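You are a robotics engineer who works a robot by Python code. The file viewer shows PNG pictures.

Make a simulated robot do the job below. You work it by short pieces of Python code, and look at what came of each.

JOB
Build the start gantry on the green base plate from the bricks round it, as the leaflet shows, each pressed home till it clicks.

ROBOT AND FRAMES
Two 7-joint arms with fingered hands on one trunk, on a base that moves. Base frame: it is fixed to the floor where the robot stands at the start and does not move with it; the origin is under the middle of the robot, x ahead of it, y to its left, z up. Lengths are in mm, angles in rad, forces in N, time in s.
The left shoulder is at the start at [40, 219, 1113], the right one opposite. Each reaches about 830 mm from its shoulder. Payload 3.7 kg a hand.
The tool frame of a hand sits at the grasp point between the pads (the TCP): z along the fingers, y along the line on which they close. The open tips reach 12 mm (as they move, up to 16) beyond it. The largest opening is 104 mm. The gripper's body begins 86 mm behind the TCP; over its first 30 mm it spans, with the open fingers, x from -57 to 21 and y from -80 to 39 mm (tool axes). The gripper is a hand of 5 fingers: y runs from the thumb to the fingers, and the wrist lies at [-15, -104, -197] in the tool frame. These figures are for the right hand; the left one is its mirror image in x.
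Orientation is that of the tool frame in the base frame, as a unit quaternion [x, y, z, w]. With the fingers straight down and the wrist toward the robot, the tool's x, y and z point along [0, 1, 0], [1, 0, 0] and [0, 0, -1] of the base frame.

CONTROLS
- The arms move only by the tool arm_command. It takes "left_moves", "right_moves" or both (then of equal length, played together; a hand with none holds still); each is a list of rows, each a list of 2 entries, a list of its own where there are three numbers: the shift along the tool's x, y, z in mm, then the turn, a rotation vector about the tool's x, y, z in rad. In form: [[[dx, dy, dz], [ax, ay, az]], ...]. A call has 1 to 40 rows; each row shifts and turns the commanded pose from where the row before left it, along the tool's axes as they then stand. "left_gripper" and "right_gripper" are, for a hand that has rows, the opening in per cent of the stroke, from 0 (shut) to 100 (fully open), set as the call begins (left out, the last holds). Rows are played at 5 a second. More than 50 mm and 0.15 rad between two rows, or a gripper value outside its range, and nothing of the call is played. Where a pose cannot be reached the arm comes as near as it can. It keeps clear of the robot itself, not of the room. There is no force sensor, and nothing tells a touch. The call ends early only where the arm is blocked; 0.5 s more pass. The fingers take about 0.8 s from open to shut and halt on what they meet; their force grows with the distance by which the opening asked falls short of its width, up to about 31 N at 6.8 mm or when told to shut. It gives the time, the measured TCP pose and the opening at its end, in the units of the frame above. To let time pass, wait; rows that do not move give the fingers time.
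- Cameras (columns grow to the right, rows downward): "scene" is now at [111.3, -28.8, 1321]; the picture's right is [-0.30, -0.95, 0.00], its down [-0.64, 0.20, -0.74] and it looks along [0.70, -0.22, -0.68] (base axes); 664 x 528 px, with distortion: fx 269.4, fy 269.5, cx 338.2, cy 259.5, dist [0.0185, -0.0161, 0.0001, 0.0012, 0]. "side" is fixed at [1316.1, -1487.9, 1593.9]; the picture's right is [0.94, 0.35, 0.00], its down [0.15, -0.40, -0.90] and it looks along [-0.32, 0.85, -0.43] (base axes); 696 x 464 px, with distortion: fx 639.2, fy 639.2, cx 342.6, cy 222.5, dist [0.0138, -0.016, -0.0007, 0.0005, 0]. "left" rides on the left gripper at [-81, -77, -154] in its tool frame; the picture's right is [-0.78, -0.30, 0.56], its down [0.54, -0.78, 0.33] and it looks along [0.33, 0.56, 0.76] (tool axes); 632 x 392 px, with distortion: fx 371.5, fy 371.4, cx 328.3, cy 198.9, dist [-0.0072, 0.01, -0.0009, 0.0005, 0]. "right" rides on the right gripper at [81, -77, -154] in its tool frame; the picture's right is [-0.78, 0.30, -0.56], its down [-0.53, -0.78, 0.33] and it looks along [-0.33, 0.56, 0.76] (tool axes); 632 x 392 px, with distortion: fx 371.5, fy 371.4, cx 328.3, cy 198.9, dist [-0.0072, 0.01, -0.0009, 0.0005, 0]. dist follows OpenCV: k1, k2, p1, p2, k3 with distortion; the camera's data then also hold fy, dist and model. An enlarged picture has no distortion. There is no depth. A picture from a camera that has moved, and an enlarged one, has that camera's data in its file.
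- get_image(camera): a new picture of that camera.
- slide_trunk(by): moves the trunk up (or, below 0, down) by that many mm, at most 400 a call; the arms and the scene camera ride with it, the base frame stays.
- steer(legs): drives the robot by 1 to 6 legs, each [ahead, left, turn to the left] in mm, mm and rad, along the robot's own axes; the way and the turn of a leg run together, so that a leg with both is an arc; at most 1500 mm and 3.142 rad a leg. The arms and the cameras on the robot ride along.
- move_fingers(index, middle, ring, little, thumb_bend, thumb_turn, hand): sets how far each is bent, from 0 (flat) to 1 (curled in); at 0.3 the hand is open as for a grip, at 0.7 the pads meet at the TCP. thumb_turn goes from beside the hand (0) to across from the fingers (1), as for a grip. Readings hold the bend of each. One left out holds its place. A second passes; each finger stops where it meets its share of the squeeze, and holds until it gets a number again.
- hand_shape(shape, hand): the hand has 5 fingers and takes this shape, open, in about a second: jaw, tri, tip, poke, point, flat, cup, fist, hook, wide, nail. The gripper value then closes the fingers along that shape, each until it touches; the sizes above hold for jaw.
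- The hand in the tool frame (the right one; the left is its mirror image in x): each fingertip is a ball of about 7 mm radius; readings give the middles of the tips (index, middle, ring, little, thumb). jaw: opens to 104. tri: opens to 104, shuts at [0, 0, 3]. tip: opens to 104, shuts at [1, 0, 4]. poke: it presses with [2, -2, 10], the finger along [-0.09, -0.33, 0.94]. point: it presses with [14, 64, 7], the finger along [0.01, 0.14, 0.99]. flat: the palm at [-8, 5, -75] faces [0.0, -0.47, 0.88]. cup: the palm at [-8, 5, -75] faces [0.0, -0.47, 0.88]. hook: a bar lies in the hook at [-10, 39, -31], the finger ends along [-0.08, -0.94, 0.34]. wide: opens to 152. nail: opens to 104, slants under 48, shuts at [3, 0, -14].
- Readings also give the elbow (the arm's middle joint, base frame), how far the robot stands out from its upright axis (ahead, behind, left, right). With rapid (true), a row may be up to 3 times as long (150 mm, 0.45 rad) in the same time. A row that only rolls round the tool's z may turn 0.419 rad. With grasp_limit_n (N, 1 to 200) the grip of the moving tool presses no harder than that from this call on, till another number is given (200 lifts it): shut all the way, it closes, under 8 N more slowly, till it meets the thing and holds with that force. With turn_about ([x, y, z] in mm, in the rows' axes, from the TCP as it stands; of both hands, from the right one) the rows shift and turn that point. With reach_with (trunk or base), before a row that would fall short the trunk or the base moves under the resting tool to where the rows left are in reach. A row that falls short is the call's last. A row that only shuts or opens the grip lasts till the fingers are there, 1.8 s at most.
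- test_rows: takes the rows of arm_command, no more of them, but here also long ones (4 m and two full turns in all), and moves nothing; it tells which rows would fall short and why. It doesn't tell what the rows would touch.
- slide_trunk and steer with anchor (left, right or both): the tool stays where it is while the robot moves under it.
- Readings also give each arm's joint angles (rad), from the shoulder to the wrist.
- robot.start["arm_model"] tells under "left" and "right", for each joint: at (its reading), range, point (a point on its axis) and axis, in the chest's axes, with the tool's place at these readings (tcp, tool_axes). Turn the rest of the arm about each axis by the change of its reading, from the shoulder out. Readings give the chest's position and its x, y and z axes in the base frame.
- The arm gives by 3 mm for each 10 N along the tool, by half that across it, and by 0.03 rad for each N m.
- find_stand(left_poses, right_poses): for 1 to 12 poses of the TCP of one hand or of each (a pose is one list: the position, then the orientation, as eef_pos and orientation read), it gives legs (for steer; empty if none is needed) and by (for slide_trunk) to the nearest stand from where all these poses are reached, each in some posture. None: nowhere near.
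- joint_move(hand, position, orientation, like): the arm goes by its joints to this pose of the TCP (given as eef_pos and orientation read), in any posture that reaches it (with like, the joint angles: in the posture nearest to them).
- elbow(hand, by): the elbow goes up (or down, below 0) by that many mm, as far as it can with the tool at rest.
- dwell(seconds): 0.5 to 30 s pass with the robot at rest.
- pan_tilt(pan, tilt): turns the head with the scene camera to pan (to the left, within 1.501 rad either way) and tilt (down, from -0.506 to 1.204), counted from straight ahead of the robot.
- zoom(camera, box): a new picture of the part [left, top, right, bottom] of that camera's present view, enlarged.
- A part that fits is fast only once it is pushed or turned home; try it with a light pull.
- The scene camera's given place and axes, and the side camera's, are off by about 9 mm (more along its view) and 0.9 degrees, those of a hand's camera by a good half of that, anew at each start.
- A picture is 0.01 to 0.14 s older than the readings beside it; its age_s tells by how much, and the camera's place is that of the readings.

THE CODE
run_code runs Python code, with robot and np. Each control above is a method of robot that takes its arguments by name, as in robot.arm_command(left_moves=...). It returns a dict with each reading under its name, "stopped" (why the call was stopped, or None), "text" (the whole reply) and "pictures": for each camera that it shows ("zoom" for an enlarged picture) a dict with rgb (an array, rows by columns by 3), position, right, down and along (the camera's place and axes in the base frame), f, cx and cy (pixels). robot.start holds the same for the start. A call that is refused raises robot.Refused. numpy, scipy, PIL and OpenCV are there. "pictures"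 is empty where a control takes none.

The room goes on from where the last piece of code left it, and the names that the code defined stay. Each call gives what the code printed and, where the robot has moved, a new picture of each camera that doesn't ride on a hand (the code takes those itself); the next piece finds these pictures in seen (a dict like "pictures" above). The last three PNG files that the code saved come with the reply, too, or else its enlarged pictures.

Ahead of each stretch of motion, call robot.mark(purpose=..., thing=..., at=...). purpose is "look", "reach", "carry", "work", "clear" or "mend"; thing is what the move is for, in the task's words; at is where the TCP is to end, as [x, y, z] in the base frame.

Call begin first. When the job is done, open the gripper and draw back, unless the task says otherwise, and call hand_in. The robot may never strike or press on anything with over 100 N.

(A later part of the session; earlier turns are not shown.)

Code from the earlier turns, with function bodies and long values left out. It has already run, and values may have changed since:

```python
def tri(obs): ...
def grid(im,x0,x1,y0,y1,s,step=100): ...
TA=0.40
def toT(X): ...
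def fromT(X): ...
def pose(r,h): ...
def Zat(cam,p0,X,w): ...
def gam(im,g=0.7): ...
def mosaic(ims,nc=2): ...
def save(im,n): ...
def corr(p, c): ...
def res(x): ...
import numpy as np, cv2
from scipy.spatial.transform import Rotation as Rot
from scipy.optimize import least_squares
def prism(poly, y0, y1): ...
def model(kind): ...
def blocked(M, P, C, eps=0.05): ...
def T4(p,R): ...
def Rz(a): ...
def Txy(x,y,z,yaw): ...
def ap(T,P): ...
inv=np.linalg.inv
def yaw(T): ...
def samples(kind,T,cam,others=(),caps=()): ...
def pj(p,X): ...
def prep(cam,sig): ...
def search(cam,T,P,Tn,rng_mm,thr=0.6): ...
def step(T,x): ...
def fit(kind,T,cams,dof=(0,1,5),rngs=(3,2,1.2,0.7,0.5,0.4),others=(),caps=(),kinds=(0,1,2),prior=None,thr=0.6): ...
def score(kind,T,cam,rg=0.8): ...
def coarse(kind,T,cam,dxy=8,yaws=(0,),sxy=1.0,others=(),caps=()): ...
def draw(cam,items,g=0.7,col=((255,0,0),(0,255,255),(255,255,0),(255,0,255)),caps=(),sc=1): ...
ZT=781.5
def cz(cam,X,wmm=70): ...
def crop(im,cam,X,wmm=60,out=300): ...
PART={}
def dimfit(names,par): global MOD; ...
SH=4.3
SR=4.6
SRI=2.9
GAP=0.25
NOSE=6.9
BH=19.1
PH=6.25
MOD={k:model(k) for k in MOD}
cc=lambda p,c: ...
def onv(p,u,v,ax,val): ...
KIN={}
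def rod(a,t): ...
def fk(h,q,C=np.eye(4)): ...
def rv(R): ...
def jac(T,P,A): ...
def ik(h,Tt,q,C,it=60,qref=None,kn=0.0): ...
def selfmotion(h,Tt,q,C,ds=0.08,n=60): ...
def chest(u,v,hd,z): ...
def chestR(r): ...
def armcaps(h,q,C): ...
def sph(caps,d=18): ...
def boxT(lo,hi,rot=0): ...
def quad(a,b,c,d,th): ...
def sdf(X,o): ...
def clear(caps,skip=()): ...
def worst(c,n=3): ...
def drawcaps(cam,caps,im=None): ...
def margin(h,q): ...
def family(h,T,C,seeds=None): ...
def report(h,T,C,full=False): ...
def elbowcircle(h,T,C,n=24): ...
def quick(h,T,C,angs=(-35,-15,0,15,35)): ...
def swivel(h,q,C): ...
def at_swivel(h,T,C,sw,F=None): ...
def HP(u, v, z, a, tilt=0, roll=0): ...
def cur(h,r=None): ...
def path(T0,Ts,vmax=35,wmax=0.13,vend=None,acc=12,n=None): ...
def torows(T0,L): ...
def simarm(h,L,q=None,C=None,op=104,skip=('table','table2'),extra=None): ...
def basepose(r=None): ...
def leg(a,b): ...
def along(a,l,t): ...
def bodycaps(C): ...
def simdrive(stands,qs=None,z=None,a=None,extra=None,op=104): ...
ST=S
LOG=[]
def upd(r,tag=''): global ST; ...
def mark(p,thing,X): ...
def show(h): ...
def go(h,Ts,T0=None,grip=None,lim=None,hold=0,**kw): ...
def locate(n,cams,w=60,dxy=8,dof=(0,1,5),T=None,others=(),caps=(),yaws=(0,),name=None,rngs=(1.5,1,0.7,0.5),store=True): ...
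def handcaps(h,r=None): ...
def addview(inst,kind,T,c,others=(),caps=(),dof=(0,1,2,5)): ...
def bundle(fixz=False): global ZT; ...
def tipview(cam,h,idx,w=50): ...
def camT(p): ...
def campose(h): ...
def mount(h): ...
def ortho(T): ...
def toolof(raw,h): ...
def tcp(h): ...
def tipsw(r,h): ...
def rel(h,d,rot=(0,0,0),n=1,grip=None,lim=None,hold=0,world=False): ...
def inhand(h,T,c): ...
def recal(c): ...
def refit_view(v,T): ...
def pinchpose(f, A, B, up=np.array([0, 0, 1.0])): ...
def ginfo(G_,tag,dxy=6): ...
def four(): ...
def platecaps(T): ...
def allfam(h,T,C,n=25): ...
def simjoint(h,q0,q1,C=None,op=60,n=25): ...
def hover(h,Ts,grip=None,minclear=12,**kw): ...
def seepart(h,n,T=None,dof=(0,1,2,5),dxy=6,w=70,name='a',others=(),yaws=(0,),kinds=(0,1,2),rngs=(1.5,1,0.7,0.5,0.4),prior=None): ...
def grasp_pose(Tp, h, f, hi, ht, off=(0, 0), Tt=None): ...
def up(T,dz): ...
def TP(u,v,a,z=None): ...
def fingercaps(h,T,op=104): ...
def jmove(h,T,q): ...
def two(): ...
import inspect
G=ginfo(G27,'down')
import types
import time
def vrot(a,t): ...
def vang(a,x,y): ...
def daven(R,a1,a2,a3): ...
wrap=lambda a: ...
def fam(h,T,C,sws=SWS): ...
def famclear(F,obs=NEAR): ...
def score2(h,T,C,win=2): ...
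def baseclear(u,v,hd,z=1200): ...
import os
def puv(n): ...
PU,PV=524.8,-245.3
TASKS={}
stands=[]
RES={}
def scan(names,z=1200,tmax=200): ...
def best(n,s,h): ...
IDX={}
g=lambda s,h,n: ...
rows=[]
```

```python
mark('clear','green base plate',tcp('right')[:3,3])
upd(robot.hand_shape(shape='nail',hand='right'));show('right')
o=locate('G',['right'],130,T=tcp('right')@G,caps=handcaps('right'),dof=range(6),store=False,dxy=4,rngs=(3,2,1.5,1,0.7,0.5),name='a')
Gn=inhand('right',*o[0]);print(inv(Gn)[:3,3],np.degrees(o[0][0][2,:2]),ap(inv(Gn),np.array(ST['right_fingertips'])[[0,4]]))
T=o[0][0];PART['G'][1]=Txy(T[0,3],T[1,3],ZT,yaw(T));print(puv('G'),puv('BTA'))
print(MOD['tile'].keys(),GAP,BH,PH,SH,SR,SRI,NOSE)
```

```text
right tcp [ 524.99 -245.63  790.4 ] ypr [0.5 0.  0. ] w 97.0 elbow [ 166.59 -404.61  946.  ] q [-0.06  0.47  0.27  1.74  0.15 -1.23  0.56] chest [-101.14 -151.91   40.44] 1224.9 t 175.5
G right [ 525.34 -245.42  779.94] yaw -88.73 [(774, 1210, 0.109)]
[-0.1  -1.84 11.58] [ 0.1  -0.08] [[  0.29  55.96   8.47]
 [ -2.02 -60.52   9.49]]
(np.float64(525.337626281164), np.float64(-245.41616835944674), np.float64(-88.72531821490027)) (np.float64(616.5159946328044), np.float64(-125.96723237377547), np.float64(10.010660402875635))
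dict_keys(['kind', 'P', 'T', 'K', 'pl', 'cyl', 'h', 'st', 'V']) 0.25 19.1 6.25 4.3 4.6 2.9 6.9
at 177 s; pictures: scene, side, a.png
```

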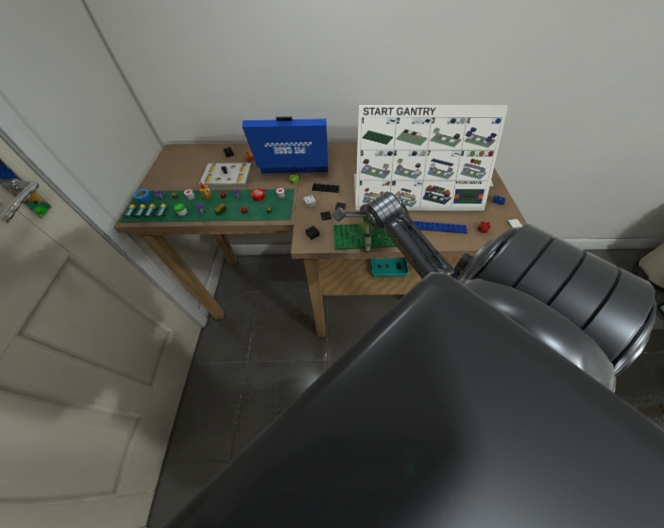

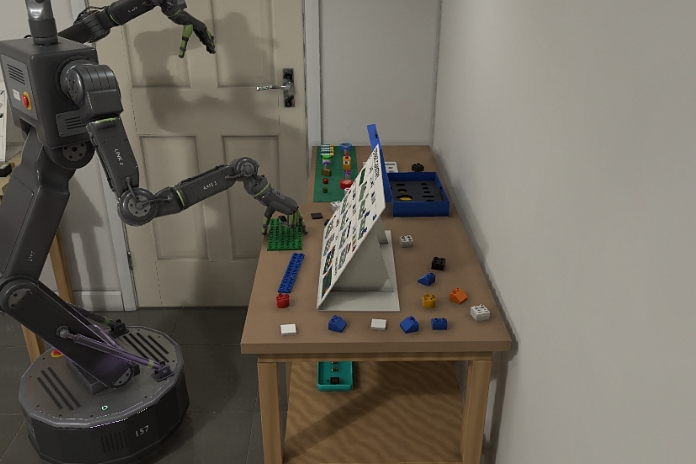

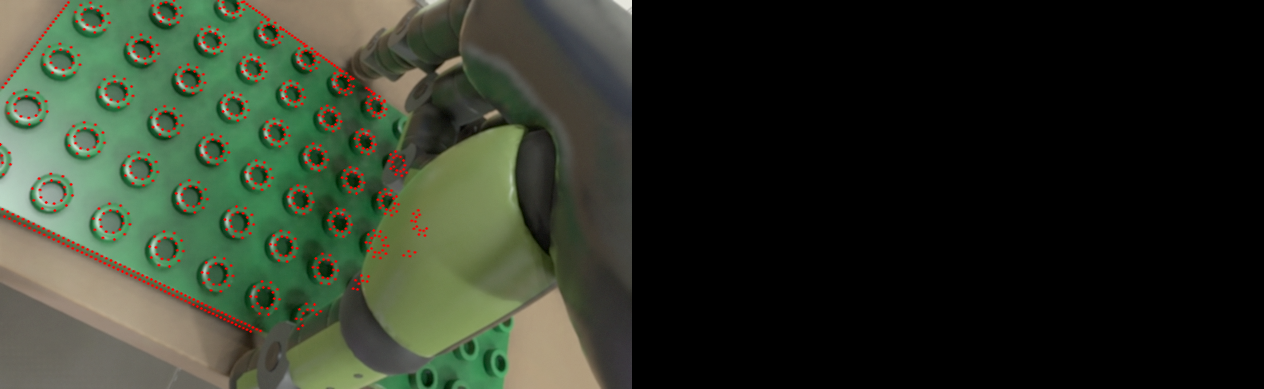

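```python
FN=np.array([[0.6,27.4,-13.5],[0.9,-29.1,-15.8]])
Tg=grasp_pose(PART['BTA'][1],'right',FN,5.5,6.8,Tt=HP(616,-126,780,10));print(toT(Tg[:3,3]))
mark('reach','black tile',Tg[:3,3])
T0=tcp('right')
hover('right',[up(T0,28),HP(580,-172,828,6),up(Tg,45)],vmax=30,acc=10)
T,c,G=seepart('right','BTA',dof=(0,1,5),w=90)
print(np.array(ST['right_fingertips']))
```

```text
[ 617.74 -126.51  771.6 ]
sim 9 {'q': array([ 0.43,  0.46,  0.01,  1.29,  0.15, -1.14,  0.42]), 'err': np.float64(0.0), 'margin': np.float64(0.68), 'sw': -64, 'worst': [(40, 'leaf', 'fing', 5), (88, 'legFL', 'fing', 8), (105, 'clutter', 'fing', 8)]}
right tcp [ 620.04 -126.11  814.1 ] ypr [10.21 -0.82 -0.08] w 97.1 elbow [ 261.58 -308.08  973.2 ] q [ 0.43  0.45  0.02  1.29  0.15 -1.15  0.41] chest [-101.79 -150.87   40.44] 1225.1 t 180.4
BTA right [ 615.78 -125.4   780.09] yaw 10.49 tilt [0. 0.] [(125, 156, 0.094)] tips in part [ 59.91  -0.7   32.92 -57.12  -0.05  34.04]
[[ -0.2  57.9   3.4]
 [ -8.3  -2.9 -46.6]
 [-24.9  -7.  -55.4]
 [-36.   -9.4 -62.1]
 [ -0.2 -59.1   0.7]]
at 181 s; pictures: scene, side, a.png
```

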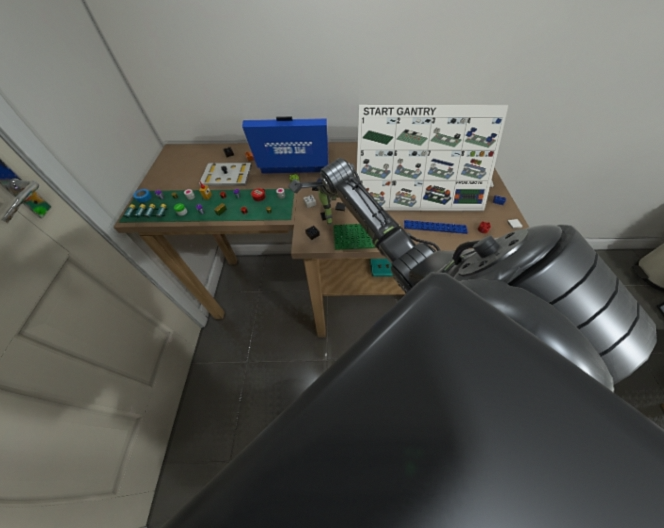

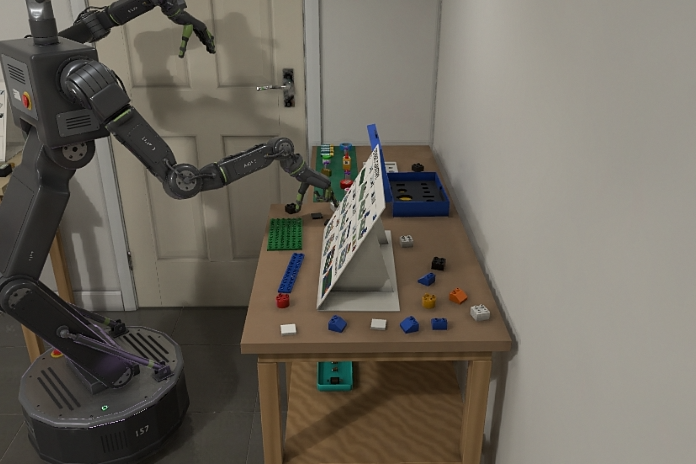

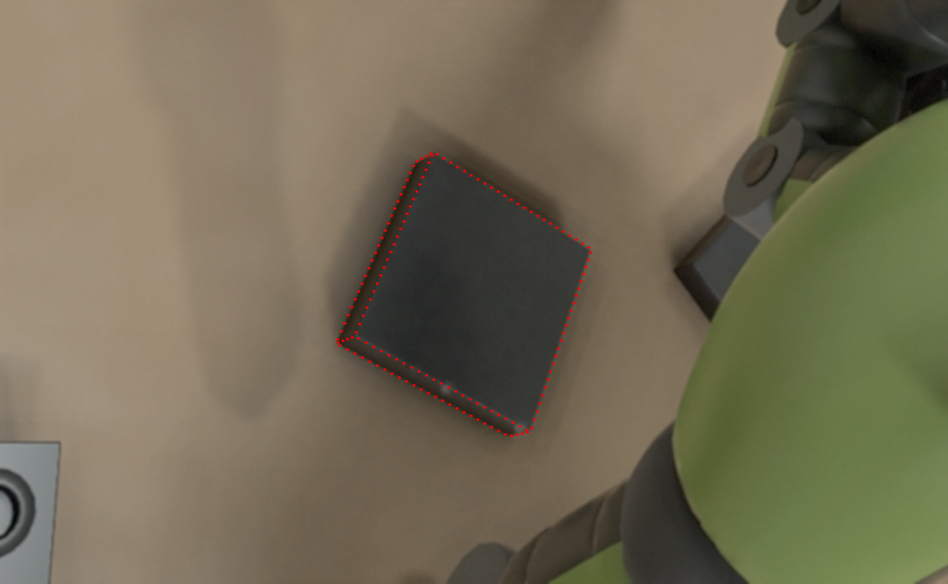

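```python
PART['BTA'][1]=T
Tg=grasp_pose(T,'right',FN,5.5,6.8);T0=toolof(c['raw'],'right')
r=go('right',[up(Tg,12),Tg],T0=T0,grip=39.5,vmax=12,acc=5,vend=4);show('right')
f=np.array(ST['right_fingertips'])[[0,4]];print(f,ST['right_bend'])
T2,c2,G2=seepart('right','BTA',dof=(0,1,5),dxy=3,w=70)
```

```text
right tcp [ 618.57 -127.01  773.1 ] ypr [10.62 -1.34 -0.32] w 41.2 elbow [ 258.93 -307.4   969.6 ] q [ 0.42  0.43  0.01  1.18  0.13 -1.01  0.41] chest [-102.33 -150.86   40.45] 1225.2 t 185.3
[[  0.6  26.5 -13.5]
 [  0.5 -27.8 -15. ]] [0.64, 0.93, 0.95, 0.96, 0.43, 1.0]
BTA right [ 614.39 -126.21  780.09] yaw 10.02 tilt [0. 0.] [(87, 113, 0.119)] tips in part [ 29.24   0.36   7.66 -25.08  -0.33   7.94]
at 185 s; pictures: scene, side, a.png
```

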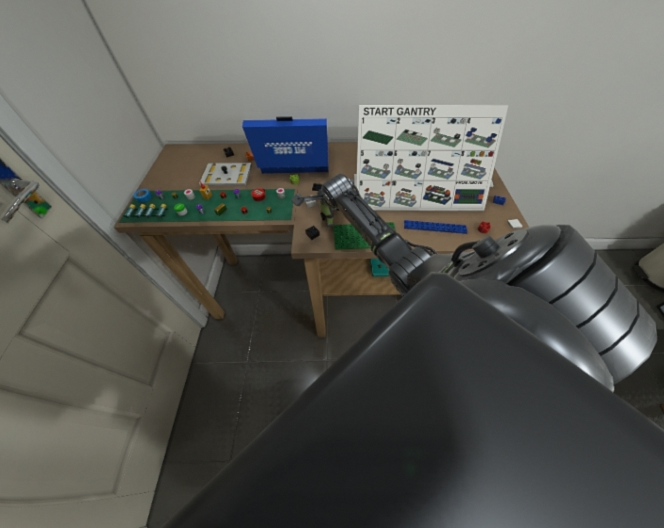

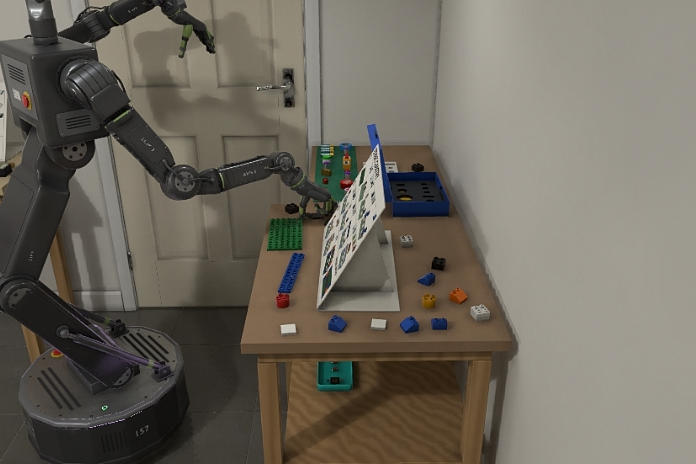

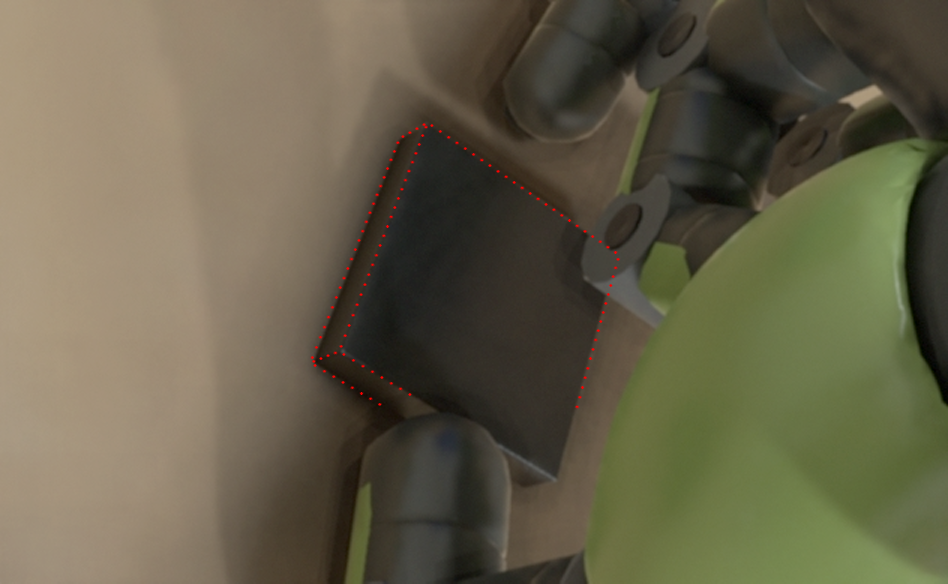

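```python
r=rel('right',[0,0,0],grip=0,lim=5,hold=1);show('right')
f=np.array(ST['right_fingertips'])[[0,4]];print(f,ST['right_bend'])
T2,c2,G2=seepart('right','BTA',dof=(0,1,5),dxy=3,w=70)
```

```text
right tcp [ 617.99 -127.09  773.1 ] ypr [10.62 -1.34 -0.32] w 27.2 elbow [ 258.93 -307.4   969.6 ] q [ 0.42  0.43  0.01  1.18  0.13 -1.01  0.41] chest [-102.73 -151.56   40.44] 1225.2 t 186.6
[[  2.4  20.4 -14.5]
 [  1.3 -22.  -15. ]] [0.71, 0.96, 0.98, 0.99, 0.5, 1.0]
BTA right [ 616.58 -125.39  780.09] yaw 10.07 tilt [0. 0.] [(69, 95, 0.104)] tips in part [ 20.26   1.64   8.48 -22.13   0.12   8.02]
at 187 s; pictures: scene, side, a.png
```

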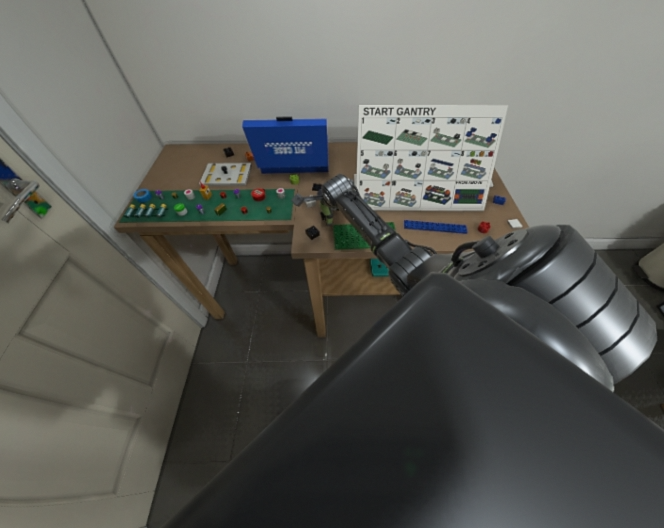

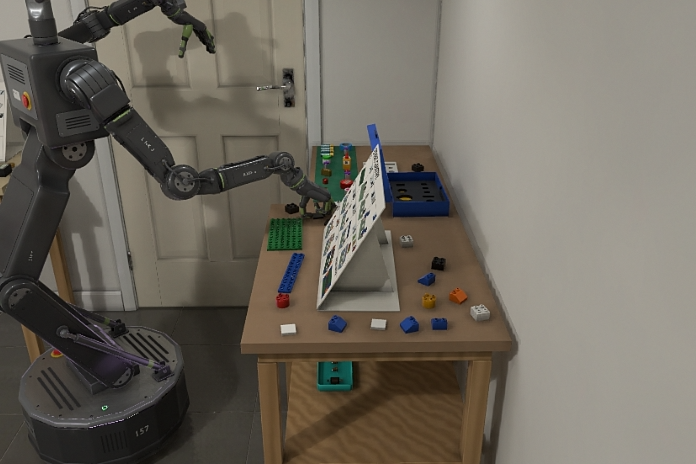

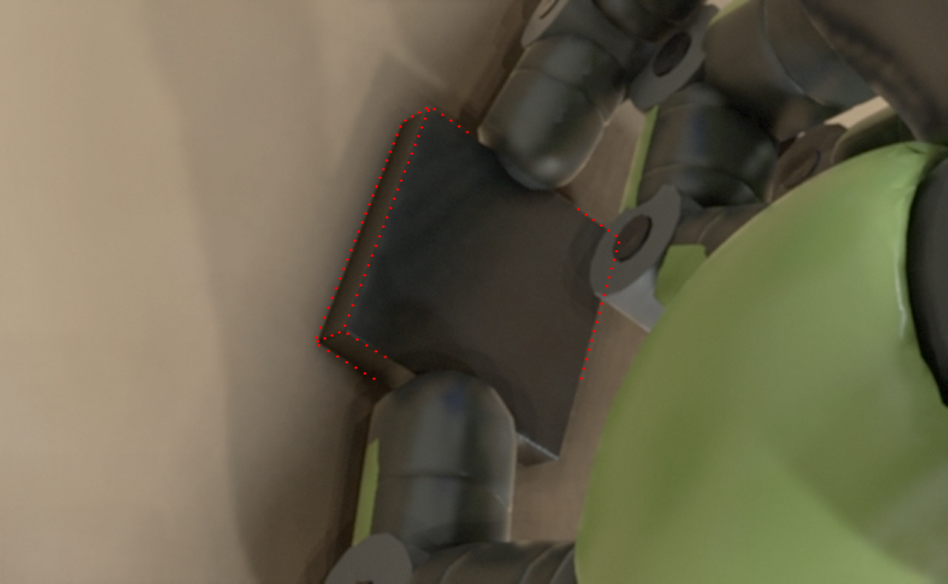

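```python
for tag,r in LOG:
    if r.get('right_shape')=='nail':
        print(tag,r['t'],r['right_gripper_width'],np.array(r['right_fingertips'])[[0,4]].ravel(),toT(cur('right',r)[:3,3]),r['right_bend'])
print(ST.keys())
```

```text
48.3 91.5 [  1.1  59.4   1.4   0.1 -59.3   2.1] [ 954.82 -305.22  811.  ] [0.31, 0.92, 0.95, 0.96, 0.33, 0.97]
rel 50.4 43.5 [  0.1  28.5 -14.    1.3 -29.6 -14.6] [ 954.91 -305.26  811.1 ] [0.62, 0.93, 0.95, 0.96, 0.4, 1.0]
 103.2 91.6 [  1.5  57.8   1.9  -0.3 -58.9   1.2] [ 488.7  -278.82  806.6 ] [0.31, 0.93, 0.95, 0.96, 0.35, 0.98]
rel 104.9 42.0 [  0.6  27.4 -13.5   0.9 -29.1 -15.8] [ 488.7  -278.82  806.6 ] [0.64, 0.93, 0.95, 0.96, 0.42, 1.0]
go 107.6 42.0 [  0.6  27.4 -13.5   0.9 -29.1 -15.8] [ 490.19 -279.66  774.5 ] [0.64, 0.93, 0.95, 0.96, 0.42, 1.0]
rel 109.1 26.0 [  2.8  20.8 -13.3   1.9 -23.1 -14.4] [ 490.1  -279.63  774.8 ] [0.71, 0.97, 0.99, 1.0, 0.5, 1.0]
rel 110.0 25.4 [  2.8  20.8 -13.3   1.4 -21.8 -13.4] [ 488.41 -278.48  785.5 ] [0.71, 0.99, 1.0, 1.0, 0.5, 1.0]
go 113.3 25.5 [  2.8  20.8 -13.3   1.6 -21.7 -15.3] [ 616.7  -129.37  776.2 ] [0.71, 0.99, 1.0, 1.0, 0.5, 1.0]
rel 114.8 42.8 [  1.8  27.6 -14.1   2.  -28.3 -15. ] [ 616.92 -127.83  774.  ] [0.64, 0.93, 0.95, 0.96, 0.41, 1.0]
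go 116.7 42.4 [  1.8  27.6 -14.1   1.1 -29.8 -14.6] [ 546.52 -128.46  894.2 ] [0.64, 0.93, 0.95, 0.96, 0.42, 1.0]
jm 121.9 42.4 [  1.8  27.6 -14.1   1.1 -29.8 -14.6] [ 344.59 -275.32  880.1 ] [0.64, 0.93, 0.95, 0.96, 0.42, 1.0]
go 125.7 42.4 [  1.8  27.6 -14.1   1.1 -29.8 -14.6] [ 265.81 -342.23  514.3 ] [0.64, 0.93, 0.95, 0.96, 0.42, 1.0]
 175.5 97.0 [  0.4  57.8   3.2   1.1 -58.7   2. ] [ 524.99 -245.63  790.4 ] [0.31, 0.94, 0.98, 0.98, 0.35, 0.97]
go 180.4 97.1 [ -0.2  57.9   3.4  -0.2 -59.1   0.7] [ 620.04 -126.11  814.1 ] [0.3, 0.93, 0.95, 0.96, 0.35, 0.97]
go 185.3 41.2 [  0.6  26.5 -13.5   0.5 -27.8 -15. ] [ 618.57 -127.01  773.1 ] [0.64, 0.93, 0.95, 0.96, 0.43, 1.0]
rel 186.6 27.2 [  2.4  20.4 -14.5   1.3 -22.  -15. ] [ 617.99 -127.09  773.1 ] [0.71, 0.96, 0.98, 0.99, 0.5, 1.0]
dict_keys(['stopped', 'text', 't', 'left_eef_pos', 'left_orientation', 'left_gripper_width', 'left_shape', 'left_bend', 'left_fingertips', 'left_joint angles', 'left_elbow', 'right_eef_pos', 'right_orientation', 'right_gripper_width', 'right_shape', 'right_bend', 'right_fingertips', 'right_joint angles', 'right_elbow', "right joints allow a turn about the tool's z of", 'trunk travel left (down, up)', 'robot x, y, heading', 'stands out', 'chest position', 'chest axes', 'head pan, tilt', 'pictures'])
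at 187 s; pictures: none, as the robot has not moved
```

```python
Gp=G2.copy()
def slot(X,Y,z,Tpl=None,k=0):
    Tpl=PART['G'][1] if Tpl is None else Tpl
    return Tpl@Txy(X,Y,z,k*np.pi/2)
def nearest(Ts,T,step=1):
    c_=[Ts@Txy(0,0,0,k*np.pi/2) for k in range(0,4,step)]
    return c_[int(np.argmax([x[:3,0]@T[:3,0] for x in c_]))]
T0=toolof(c2['raw'],'right');Tt=nearest(slot(-48,0,PH),T0@Gp)
Th=up(Tt,SH+8)@inv(Gp);print(toT(Th[:3,3]),toT(Tt[:3,3]))
mark('carry','black tile',(Tt@inv(Gp))[:3,3])
W=[up(T0,16),up(T0,32),up(Th,12),Th]
L=path(T0,[up(T0,16)],vmax=8,acc=8,vend=8)+path(up(T0,16),W[1:],vmax=18,acc=8);print(len(L),simarm('right',L,op=40))
r=upd(robot.arm_command(right_moves=torows(T0,L)),'go');show('right')
c=cz('right',tcp('right')[:3,3]+[0,0,12],120);save(gam(c['rgb'],0.7),'a')
```

```text
[ 524.51 -198.42  792.16] [ 524.27 -197.43  786.34]
13 {'q': array([ 0.03,  0.42,  0.16,  1.72,  0.05, -1.24,  0.6 ]), 'err': np.float64(0.1), 'margin': np.float64(0.74), 'sw': -61, 'worst': [(39, 'leaf', 'fing', 6), (58, 'legFL', 'fing', 0), (104, 'clutter', 'fing', 0)]}
right tcp [ 526.36 -200.28  791.4 ] ypr [ 1.99 -1.08  0.01] w 26.0 elbow [ 173.69 -380.36  937.6 ] q [ 0.02  0.42  0.18  1.72  0.07 -1.24  0.59] chest [-102.27 -151.75   40.44] 1225.1 t 189.7
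at 190 s; pictures: scene, side, a.png
```

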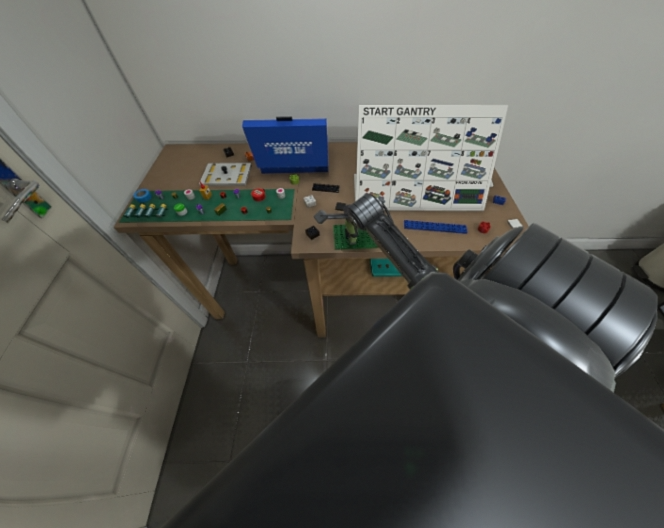

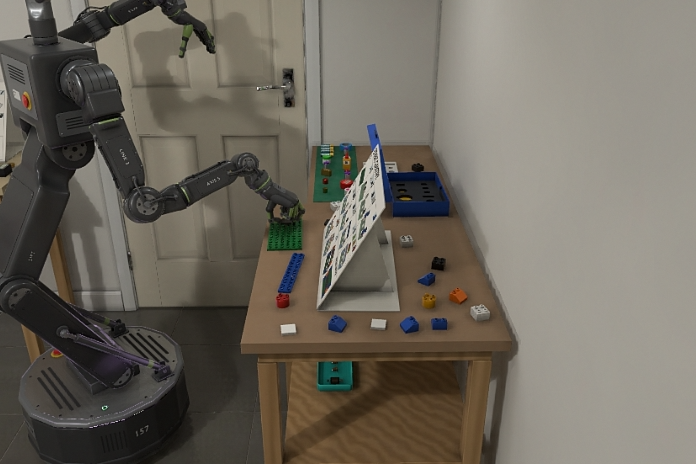

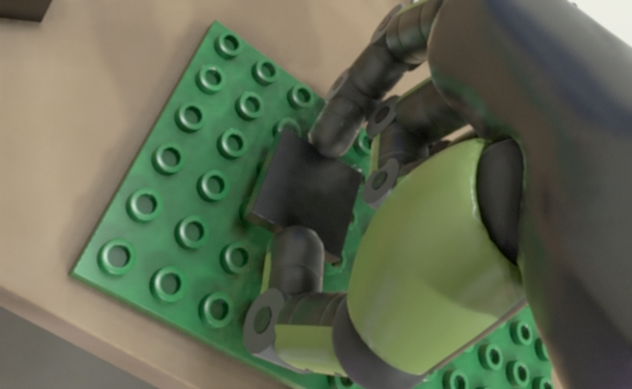

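```python
import dis
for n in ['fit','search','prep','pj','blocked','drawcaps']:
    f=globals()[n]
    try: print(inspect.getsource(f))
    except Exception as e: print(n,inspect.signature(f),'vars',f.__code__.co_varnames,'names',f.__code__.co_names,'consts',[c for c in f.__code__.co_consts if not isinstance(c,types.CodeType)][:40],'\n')
s=samples('tile',tcp('right')@Gp,c);print([np.shape(x) for x in s])
ins=[i for i in dis.get_instructions(fit)]
print(' '.join(str(i.argrepr) for i in ins if i.argrepr and i.opname not in('POP_JUMP_IF_FALSE',))[:5000])
```

```text
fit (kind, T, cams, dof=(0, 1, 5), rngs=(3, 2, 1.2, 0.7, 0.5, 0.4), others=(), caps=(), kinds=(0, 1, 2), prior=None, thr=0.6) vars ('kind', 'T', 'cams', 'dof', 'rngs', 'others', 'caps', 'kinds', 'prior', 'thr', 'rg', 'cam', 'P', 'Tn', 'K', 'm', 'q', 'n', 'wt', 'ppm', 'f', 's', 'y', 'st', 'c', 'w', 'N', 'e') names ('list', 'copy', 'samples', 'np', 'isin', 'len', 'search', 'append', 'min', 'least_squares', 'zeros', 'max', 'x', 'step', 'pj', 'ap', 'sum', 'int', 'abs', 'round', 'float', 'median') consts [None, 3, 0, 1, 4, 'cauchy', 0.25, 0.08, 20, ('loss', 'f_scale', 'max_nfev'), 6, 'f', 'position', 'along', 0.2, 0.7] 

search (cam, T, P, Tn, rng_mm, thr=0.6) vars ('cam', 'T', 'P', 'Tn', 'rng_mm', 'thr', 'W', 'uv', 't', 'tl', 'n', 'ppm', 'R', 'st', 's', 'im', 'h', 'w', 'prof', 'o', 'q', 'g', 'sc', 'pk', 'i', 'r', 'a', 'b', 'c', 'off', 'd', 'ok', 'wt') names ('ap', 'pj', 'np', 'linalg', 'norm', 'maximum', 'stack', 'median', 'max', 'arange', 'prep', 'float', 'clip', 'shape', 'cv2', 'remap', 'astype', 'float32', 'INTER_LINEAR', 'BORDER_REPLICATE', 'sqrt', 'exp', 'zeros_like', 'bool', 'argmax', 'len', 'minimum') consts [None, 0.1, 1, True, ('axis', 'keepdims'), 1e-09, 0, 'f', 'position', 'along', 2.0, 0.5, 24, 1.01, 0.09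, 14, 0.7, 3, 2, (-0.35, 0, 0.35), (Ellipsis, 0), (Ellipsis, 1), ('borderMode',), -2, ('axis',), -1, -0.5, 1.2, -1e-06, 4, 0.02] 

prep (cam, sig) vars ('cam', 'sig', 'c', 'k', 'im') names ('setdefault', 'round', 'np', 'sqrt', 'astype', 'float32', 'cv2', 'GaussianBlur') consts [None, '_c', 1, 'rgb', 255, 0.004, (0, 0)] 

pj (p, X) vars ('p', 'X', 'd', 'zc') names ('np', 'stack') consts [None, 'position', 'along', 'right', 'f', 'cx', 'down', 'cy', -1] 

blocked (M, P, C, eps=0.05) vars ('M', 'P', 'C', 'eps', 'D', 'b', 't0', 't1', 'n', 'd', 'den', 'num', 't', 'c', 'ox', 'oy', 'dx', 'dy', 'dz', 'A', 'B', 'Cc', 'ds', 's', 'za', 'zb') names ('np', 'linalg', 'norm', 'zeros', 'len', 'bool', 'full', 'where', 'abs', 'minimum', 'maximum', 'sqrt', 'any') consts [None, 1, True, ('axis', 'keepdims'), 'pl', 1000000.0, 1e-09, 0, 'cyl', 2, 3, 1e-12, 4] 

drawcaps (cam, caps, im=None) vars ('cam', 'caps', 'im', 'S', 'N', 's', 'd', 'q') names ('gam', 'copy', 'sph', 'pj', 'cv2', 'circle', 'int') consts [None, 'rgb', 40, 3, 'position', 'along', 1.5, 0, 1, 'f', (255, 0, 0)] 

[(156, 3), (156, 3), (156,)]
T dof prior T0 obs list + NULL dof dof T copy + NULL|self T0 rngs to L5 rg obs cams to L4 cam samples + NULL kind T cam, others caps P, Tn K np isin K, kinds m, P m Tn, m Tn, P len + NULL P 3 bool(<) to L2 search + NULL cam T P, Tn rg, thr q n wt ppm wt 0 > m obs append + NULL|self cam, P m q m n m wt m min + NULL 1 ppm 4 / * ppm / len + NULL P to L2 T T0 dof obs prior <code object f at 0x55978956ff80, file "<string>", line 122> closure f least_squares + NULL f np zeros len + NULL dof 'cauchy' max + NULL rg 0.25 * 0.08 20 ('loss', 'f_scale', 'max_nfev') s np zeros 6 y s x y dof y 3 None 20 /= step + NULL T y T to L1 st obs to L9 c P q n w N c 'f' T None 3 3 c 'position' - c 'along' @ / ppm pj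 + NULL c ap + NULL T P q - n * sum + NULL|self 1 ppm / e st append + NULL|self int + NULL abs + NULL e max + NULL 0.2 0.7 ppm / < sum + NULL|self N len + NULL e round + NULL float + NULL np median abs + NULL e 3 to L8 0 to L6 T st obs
at 190 s; pictures: none, as the robot has not moved
```

```python
def fit2(kind,T,cams,sig,Tp=None,rngs=(1.5,1,0.7,0.5,0.4),others=(),caps=(),kinds=(0,1,2),piv=(0,0,0),thr=0.6,se=0.5):
    # prior sig (mm x3, deg x3) about Tp, in the part's own axes, turning about piv
    Tp=T if Tp is None else Tp;sg=np.r_[sig[:3],np.radians(sig[3:])];Pv=T4(np.array(piv,float),np.eye(3));Pi=inv(Pv)
    mk=lambda x:Tp@Pv@T4(x[:3]*sg[:3],Rot.from_rotvec(x[3:]*sg[3:]).as_matrix())@Pi
    D=Pi@inv(Tp)@T@Pv;x=np.r_[D[:3,3],Rot.from_matrix(D[:3,:3]).as_rotvec()]/sg
    for rg in rngs:
        obs=[];T=mk(x)
        for i,cam in enumerate(cams):
            cp=caps[i] if isinstance(caps,dict) else caps
            P,Tn,K=samples(kind,T,cam,others,cp);m=np.isin(K,kinds);P,Tn=P[m],Tn[m]
            if len(P)<3: continue
            q,n,wt,ppm=search(cam,T,P,Tn,rg,thr);m=wt>0;obs.append((cam,P[m],q[m],n[m],wt[m]*min(1,ppm/4),ppm,len(P)))
        cs=max(rg*0.25,0.1)
        def f(x):
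            T_=mk(x);o=[x]
            for c_,P,q,n,w,ppm,N in obs:
                e=((pj(c_,ap(T_,P))-q)*n).sum(1)/ppm;o.append(np.sign(e)*cs*np.sqrt(np.log1p((e/cs)**2))*w/se)
            return np.concatenate(o)
        s=least_squares(f,x,max_nfev=25);x=s.x
    T=mk(x);st=[]
    for c_,P,q,n,w,ppm,N in obs:
        e=((pj(c_,ap(T,P))-q)*n).sum(1)/ppm;st.append((int((abs(e)<max(0.2,0.7/ppm)).sum()),N,round(float(np.median(abs(e))),3)))
    sd=np.sqrt(np.diag(np.linalg.inv(s.jac.T@s.jac)))*np.array(sig)
    return T,st,sd
_hc=handcaps
def handcaps(h,r=None):
    r=r or ST;T=tcp(h) if r is ST else cur(h,r);s=1 if h=='right' else -1;t=lambda x,y,z:ap(T,[s*x,y,z]);f=np.array(r[h+'_fingertips'])*[s,1,1];cp=[]
    if r[h+'_shape']=='nail' and f[0][2]<-8:
        cp+=[(t(*f[0]),t(*(f[0]+[2,20,-4])),8),(t(*(f[0]+[2,20,-4])),t(7,f[0][1]+33,-42),10),(t(7,f[0][1]+33,-42),t(12,20,-75),13)]
        cp+=[(t(*f[4]),t(*(f[4]+[-1,-25,-3])),9.5),(t(*(f[4]+[-1,-25,-3])),t(0,-45,-55),12)]
    else:
        for i in range(4):
            if f[i][2]>-35:
                a=t(*f[i]);b=t(*(f[i]*[1,0.55,0]+[3,32,-38]));cp+=[(a,b,8.5),(b,t(12-18*i,20,-75),13)]
        cp+=[(t(*f[4]),t(*(f[4]*[1,0.6,0]+[0,-25,-45])),9.5)]
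    if r[h+'_shape'] in('nail','tip'): cp+=[(t(-10,8,-28),t(-10,34,-30),10),(t(-10,8,-28),t(-8,-3,-46),10)]
    cp+=[(t(0,-40,-50),t(3,-45,-85),16),(t(3,-30,-72),t(5,-15,-85),25),(t(0,10,-85),t(-15,-35,-105),32)]
    return cp
BUILT=[]  # (name, local pose in the plate)
def built(Tpl): return [(PART[n][0],Tpl@L) for n,L in BUILT]
def relerr(T,Tt):
    D=inv(Tt)@T;return np.r_[D[:3,3],np.degrees(Rot.from_matrix(D[:3,:3]).as_rotvec())]
def inplate(T,Tpl):
    D=inv(Tpl)@T;k=np.round(yaw(D)/(np.pi/2));R=D[:3,:3]@Rz(-k*np.pi/2);return np.r_[D[:3,3],np.degrees(Rot.from_matrix(R).as_rotvec())]
def seeplate(h,X=0,held=(),w=130,dxy=4,caps=None,T=None):
    Tpl=PART['G'][1] if T is None else T;cp=handcaps(h) if caps is None else caps;c1=cz(h,ap(Tpl,[X,0,8]),w);oth=list(held)+built(Tpl)
    if dxy: Tpl,s=coarse('green',Tpl,c1,dxy,(0,),others=oth,caps=cp)
    Tpl,st,sd=fit2('green',Tpl,[c1],(5,5,3,1,1,2),rngs=(2.5,2,1.5,1,0.7,0.5),others=list(held)+built(Tpl),caps=cp)
    print('plate',h,toT(Tpl[:3,3]),'yaw %.2f'%np.degrees(yaw(Tpl)-TA),'tilt',np.degrees(Tpl[2,:2]),st)
    return Tpl,c1
cp=handcaps('right');Th_=tcp('right')@Gp
Tpl,c1=seeplate('right',-48,held=[('tile',Th_)])
c2=cz('right',ap(Th_,[0,0,3]),55)
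for sg in[(2,2,0.7,2,6,3),(2,2,3,6,6,3)]:
    T2,st,sd=fit2('tile',Th_,[c2],sg,caps=cp,piv=(0,0,6),rngs=(2.5,1.5,1,0.7,0.5,0.4))
    print(st,sd,'in plate',inplate(T2,Tpl),'vs grasp',relerr(T2,Th_))
save(np.vstack([draw(c1,[('green',Tpl)],caps=cp,sc=1.5),draw(c2,[('tile',T2)],caps=cp,sc=1.5)]),'a')
```

```text
plate right [ 526.32 -244.39  780.09] yaw -88.73 tilt [ 0. -0.] [(413, 849, 0.153)]
[(38, 78, 0.195)] [0.58 0.38 0.67 1.73 1.95 1.13] in plate [-46.3    0.87  17.76  -0.12   0.27   0.37] vs grasp [-0. -0. -0. -0. -0.  0.]
[(38, 78, 0.195)] [1.17 0.83 1.95 3.07 2.17 1.18] in plate [-46.3    0.87  17.76  -0.12   0.27   0.37] vs grasp [-0. -0. -0. -0. -0.  0.]
at 190 s; pictures: a.png
```

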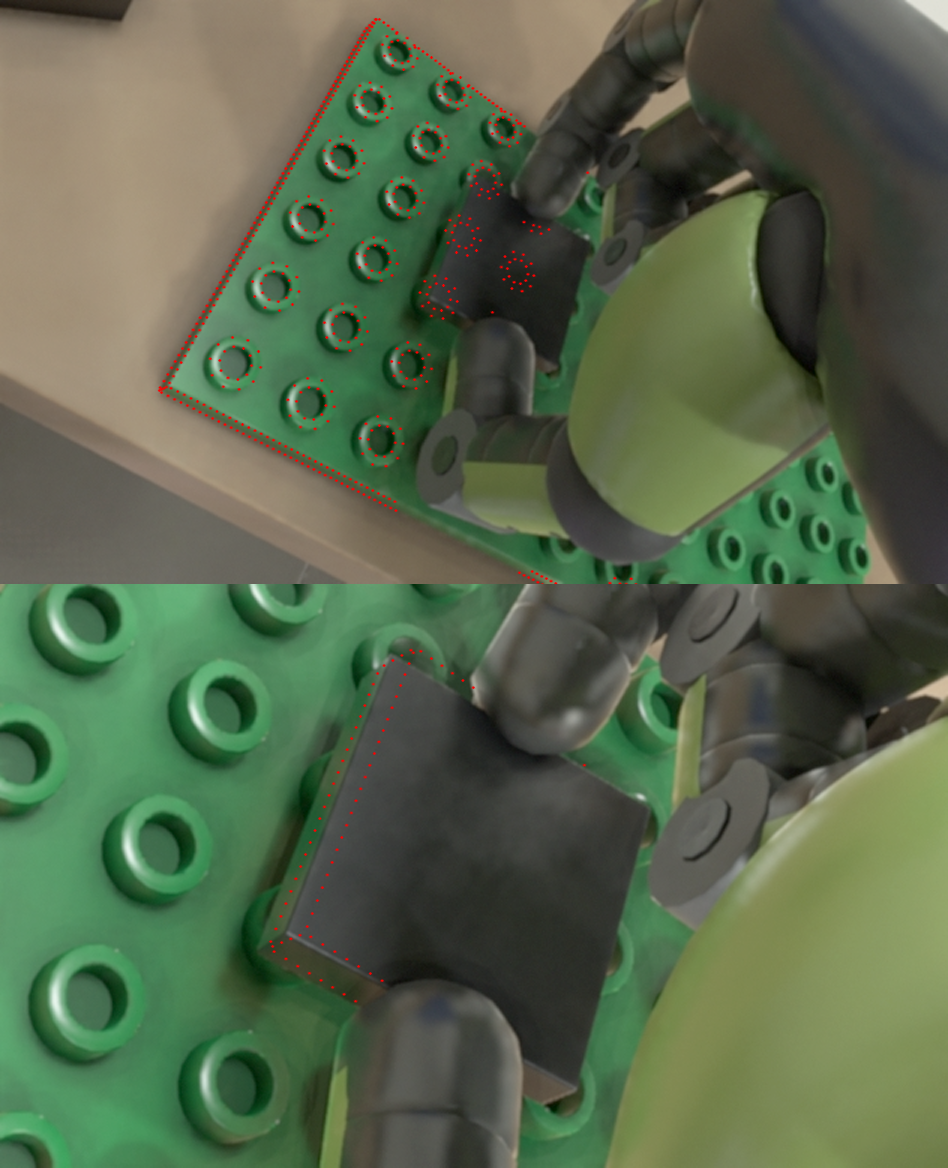

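```python
def fit2(kind,T,cams,sig,Tp=None,rngs=(1.5,1,0.7,0.5,0.4),others=(),caps=(),kinds=(0,1,2),piv=(0,0,0),thr=0.6,se=0.5):
    Tp=T if Tp is None else Tp;sg=np.r_[sig[:3],np.radians(sig[3:])];Pv=T4(np.array(piv,float),np.eye(3));Pi=inv(Pv)
    mk=lambda x:Tp@Pv@T4(x[:3]*sg[:3],Rot.from_rotvec(x[3:]*sg[3:]).as_matrix())@Pi
    D=Pi@inv(Tp)@T@Pv;x=np.r_[D[:3,3],Rot.from_matrix(D[:3,:3]).as_rotvec()]/sg
    for rg in rngs:
        obs=[];T=mk(x)
        for i,cam in enumerate(cams):
            cp=caps[i] if isinstance(caps,dict) else caps
            P,Tn,K=samples(kind,T,cam,others,cp);m=np.isin(K,kinds);P,Tn=P[m],Tn[m]
            if len(P)<3: continue
            q,n,wt,ppm=search(cam,T,P,Tn,rg,thr);m=wt>0;obs.append((cam,P[m],q[m],n[m],wt[m]*min(1,ppm/4),ppm,len(P)))
        cs=max(rg*0.3,0.1)
        def f(d):
            T_=mk(x+d);o=[x+d]
            for c_,P,q,n,w,ppm,N in obs:
                e=((pj(c_,ap(T_,P))-q)*n).sum(1)/ppm;o.append(np.sign(e)*cs*np.sqrt(np.log1p((e/cs)**2))*w/se)
            return np.concatenate(o)
        s=least_squares(f,np.zeros(6),max_nfev=25,diff_step=None);x=x+s.x
    T=mk(x);st=[]
    for c_,P,q,n,w,ppm,N in obs:
        e=((pj(c_,ap(T,P))-q)*n).sum(1)/ppm;st.append((int((abs(e)<max(0.2,0.7/ppm)).sum()),N,round(float(np.median(abs(e))),3)))
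    sd=np.sqrt(np.diag(np.linalg.inv(s.jac.T@s.jac)))*np.array(sig)
    return T,st,sd
def capsim(c_,cp,sc=1.5):
    im=cv2.resize(gam(c_['rgb'],0.7),None,fx=sc,fy=sc,interpolation=cv2.INTER_CUBIC)
    for a,b,r in cp:
        for t in(0,0.5,1):
            X=a+t*(b-a);d=(X-c_['position'])@c_['along'];p=pj(c_,X)*sc
            cv2.circle(im,(int(p[0]),int(p[1])),int(r*c_['f']/d*sc),(255,0,0),1)
    return im
save(capsim(c1,handcaps('right')),'a')
print(np.array(ST['right_fingertips']))
```

```text
[[  2.5  20.  -13.1]
 [ -8.9  -3.  -57.6]
 [-25.   -5.  -63.7]
 [-36.7  -7.2 -69.3]
 [  1.3 -22.  -15. ]]
at 190 s; pictures: a.png
```

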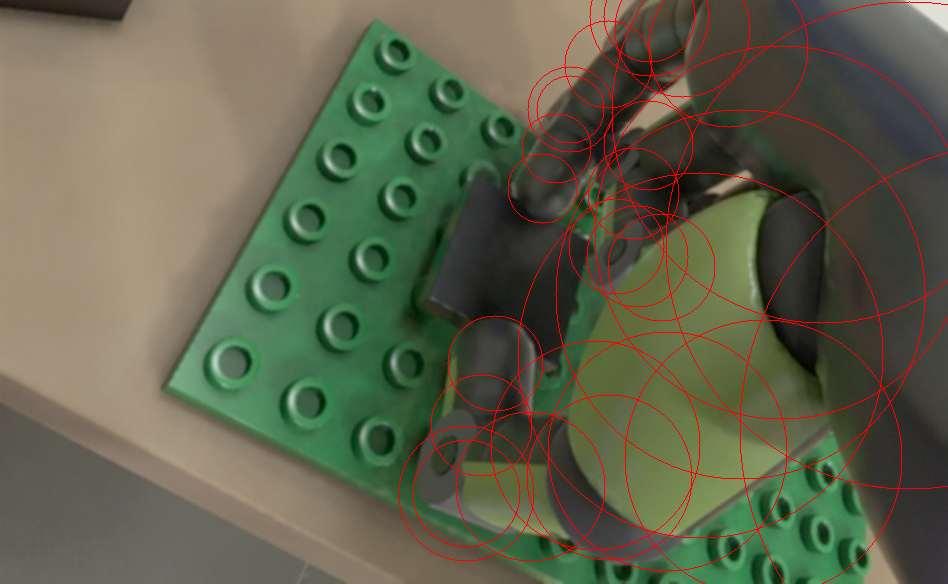

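```python
def px2s(c_,x,y,r,d,h='right',sc=1.5):
    v=c_['along']+c_['right']*(x/sc-c_['cx'])/c_['f']+c_['down']*(y/sc-c_['cy'])/c_['f']
    return ap(inv(tcp(h)),c_['position']+v*d),r/sc/c_['f']*d
PALM=[px2s(c1,668,425,101,100),px2s(c1,745,305,120,90),px2s(c1,830,30,145,100),px2s(c1,1010,330,190,70),px2s(c1,1060,560,185,60),px2s(c1,625,480,80,115),px2s(c1,618,258,27,165),px2s(c1,660,170,55,160)]
print(PALM)
def handcaps(h,r=None):
    r=r or ST;T=tcp(h) if r is ST else cur(h,r);s=1 if h=='right' else -1;t=lambda x,y,z:ap(T,[s*x,y,z]);f=np.array(r[h+'_fingertips'])*[s,1,1];cp=[]
    if r[h+'_shape']=='nail' and f[0][2]<-8:
        cp+=[(t(*f[0]),t(*(f[0]+[2,20,-4])),7.5),(t(*(f[0]+[2,20,-4])),t(5,f[0][1]+33,-42),9),(t(5,f[0][1]+33,-42),t(12,20,-75),12)]
        cp+=[(t(*f[4]),t(*(f[4]+[-1,-24,-3])),8.5),(t(*(f[4]+[-1,-24,-3])),t(0,-45,-55),10)]
    else:
        for i in range(4):
            if f[i][2]>-35:
                a=t(*f[i]);b=t(*(f[i]*[1,0.55,0]+[3,32,-38]));cp+=[(a,b,8.5),(b,t(12-18*i,20,-75),12)]
        cp+=[(t(*f[4]),t(*(f[4]*[1,0.6,0]+[0,-25,-45])),9.5)]
    P=[(t(*p),r_) for p,r_ in PALM]
    for i,j in((0,1),(0,5),(2,3),(3,4)): cp.append((P[i][0],P[j][0],min(P[i][1],P[j][1])))
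    cp+=[(p,p+0.01,r_) for p,r_ in P[:6]]
    if r[h+'_shape'] in('nail','tip'): cp+=[(p,p+0.01,r_) for p,r_ in P[6:]]
    return cp
def draw2(c_,items,others=(),caps=(),sc=1.5,g=0.7):
    im=cv2.resize(gam(c_['rgb'],g),None,fx=sc,fy=sc,interpolation=cv2.INTER_CUBIC).copy();col=((255,0,0),(0,255,255),(255,255,0),(255,0,255))
    for i,(k,T) in enumerate(items):
        P,_,_=samples(k,T,c_,list(others)+[x for j,x in enumerate(items) if j!=i],caps)
        if not len(P): continue
        for p in (pj(c_,ap(T,P))+0.5)*sc-0.5:
            if abs(p).max()<5000: cv2.circle(im,(int(round(p[0]*16)),int(round(p[1]*16))),12,col[i%4],-1,cv2.LINE_AA,4)
    return im
cp=handcaps('right')
Tpl,c1=seeplate('right',-48,held=[('tile',Th_)])
for sg in[(2,2,3,6,6,3),(2,2,0.7,2,6,3)]:
    T2,st,sd=fit2('tile',Th_,[c2],sg,caps=cp,piv=(0,0,6),rngs=(3,2.5,1.5,1,0.7,0.5,0.4))
    print(st,sd,'in plate',inplate(T2,Tpl),'vs grasp',relerr(T2,Th_))
save(np.vstack([draw2(c1,[('green',Tpl),('tile',T2)],caps=cp),draw2(c2,[('tile',T2)],caps=cp)]),'a')
```

```text
[(array([ 11.25, -44.02, -77.57]), 11.995961755448661), (array([ 18.43, -35.09, -93.79]), 12.827365045430254), (array([  21.45,   -1.53, -103.29]), 17.221925292475802), (array([  13.55,  -40.06, -118.58]), 15.796662509650218), (array([  11.26,  -57.51, -120.24]), 13.183680741136648), (array([  1.75, -46.29, -60.59]), 10.927014668329475), (array([ -7.13,   1.94, -33.6 ]), 5.291288081239979), (array([ -1.78,  14.95, -47.01]), 10.451927074054279)]
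plate right [ 526.76 -244.37  779.59] yaw -88.60 tilt [0.07 0.03] [(607, 1113, 0.085)]
[(108, 121, 0.051)] [0.41 0.35 0.7  0.82 0.81 0.44] in plate [-46.36   0.78  16.83  -1.29  -4.52   0.62] vs grasp [ 0.26  0.09 -1.48 -4.86  1.15  0.36]
[(101, 120, 0.077)] [0.33 0.28 0.54 0.79 0.82 0.46] in plate [-47.15   0.2   18.17  -0.52  -2.62   0.89] vs grasp [-0.33  0.89 -0.15 -2.96  0.38  0.64]
at 190 s; pictures: a.png
```

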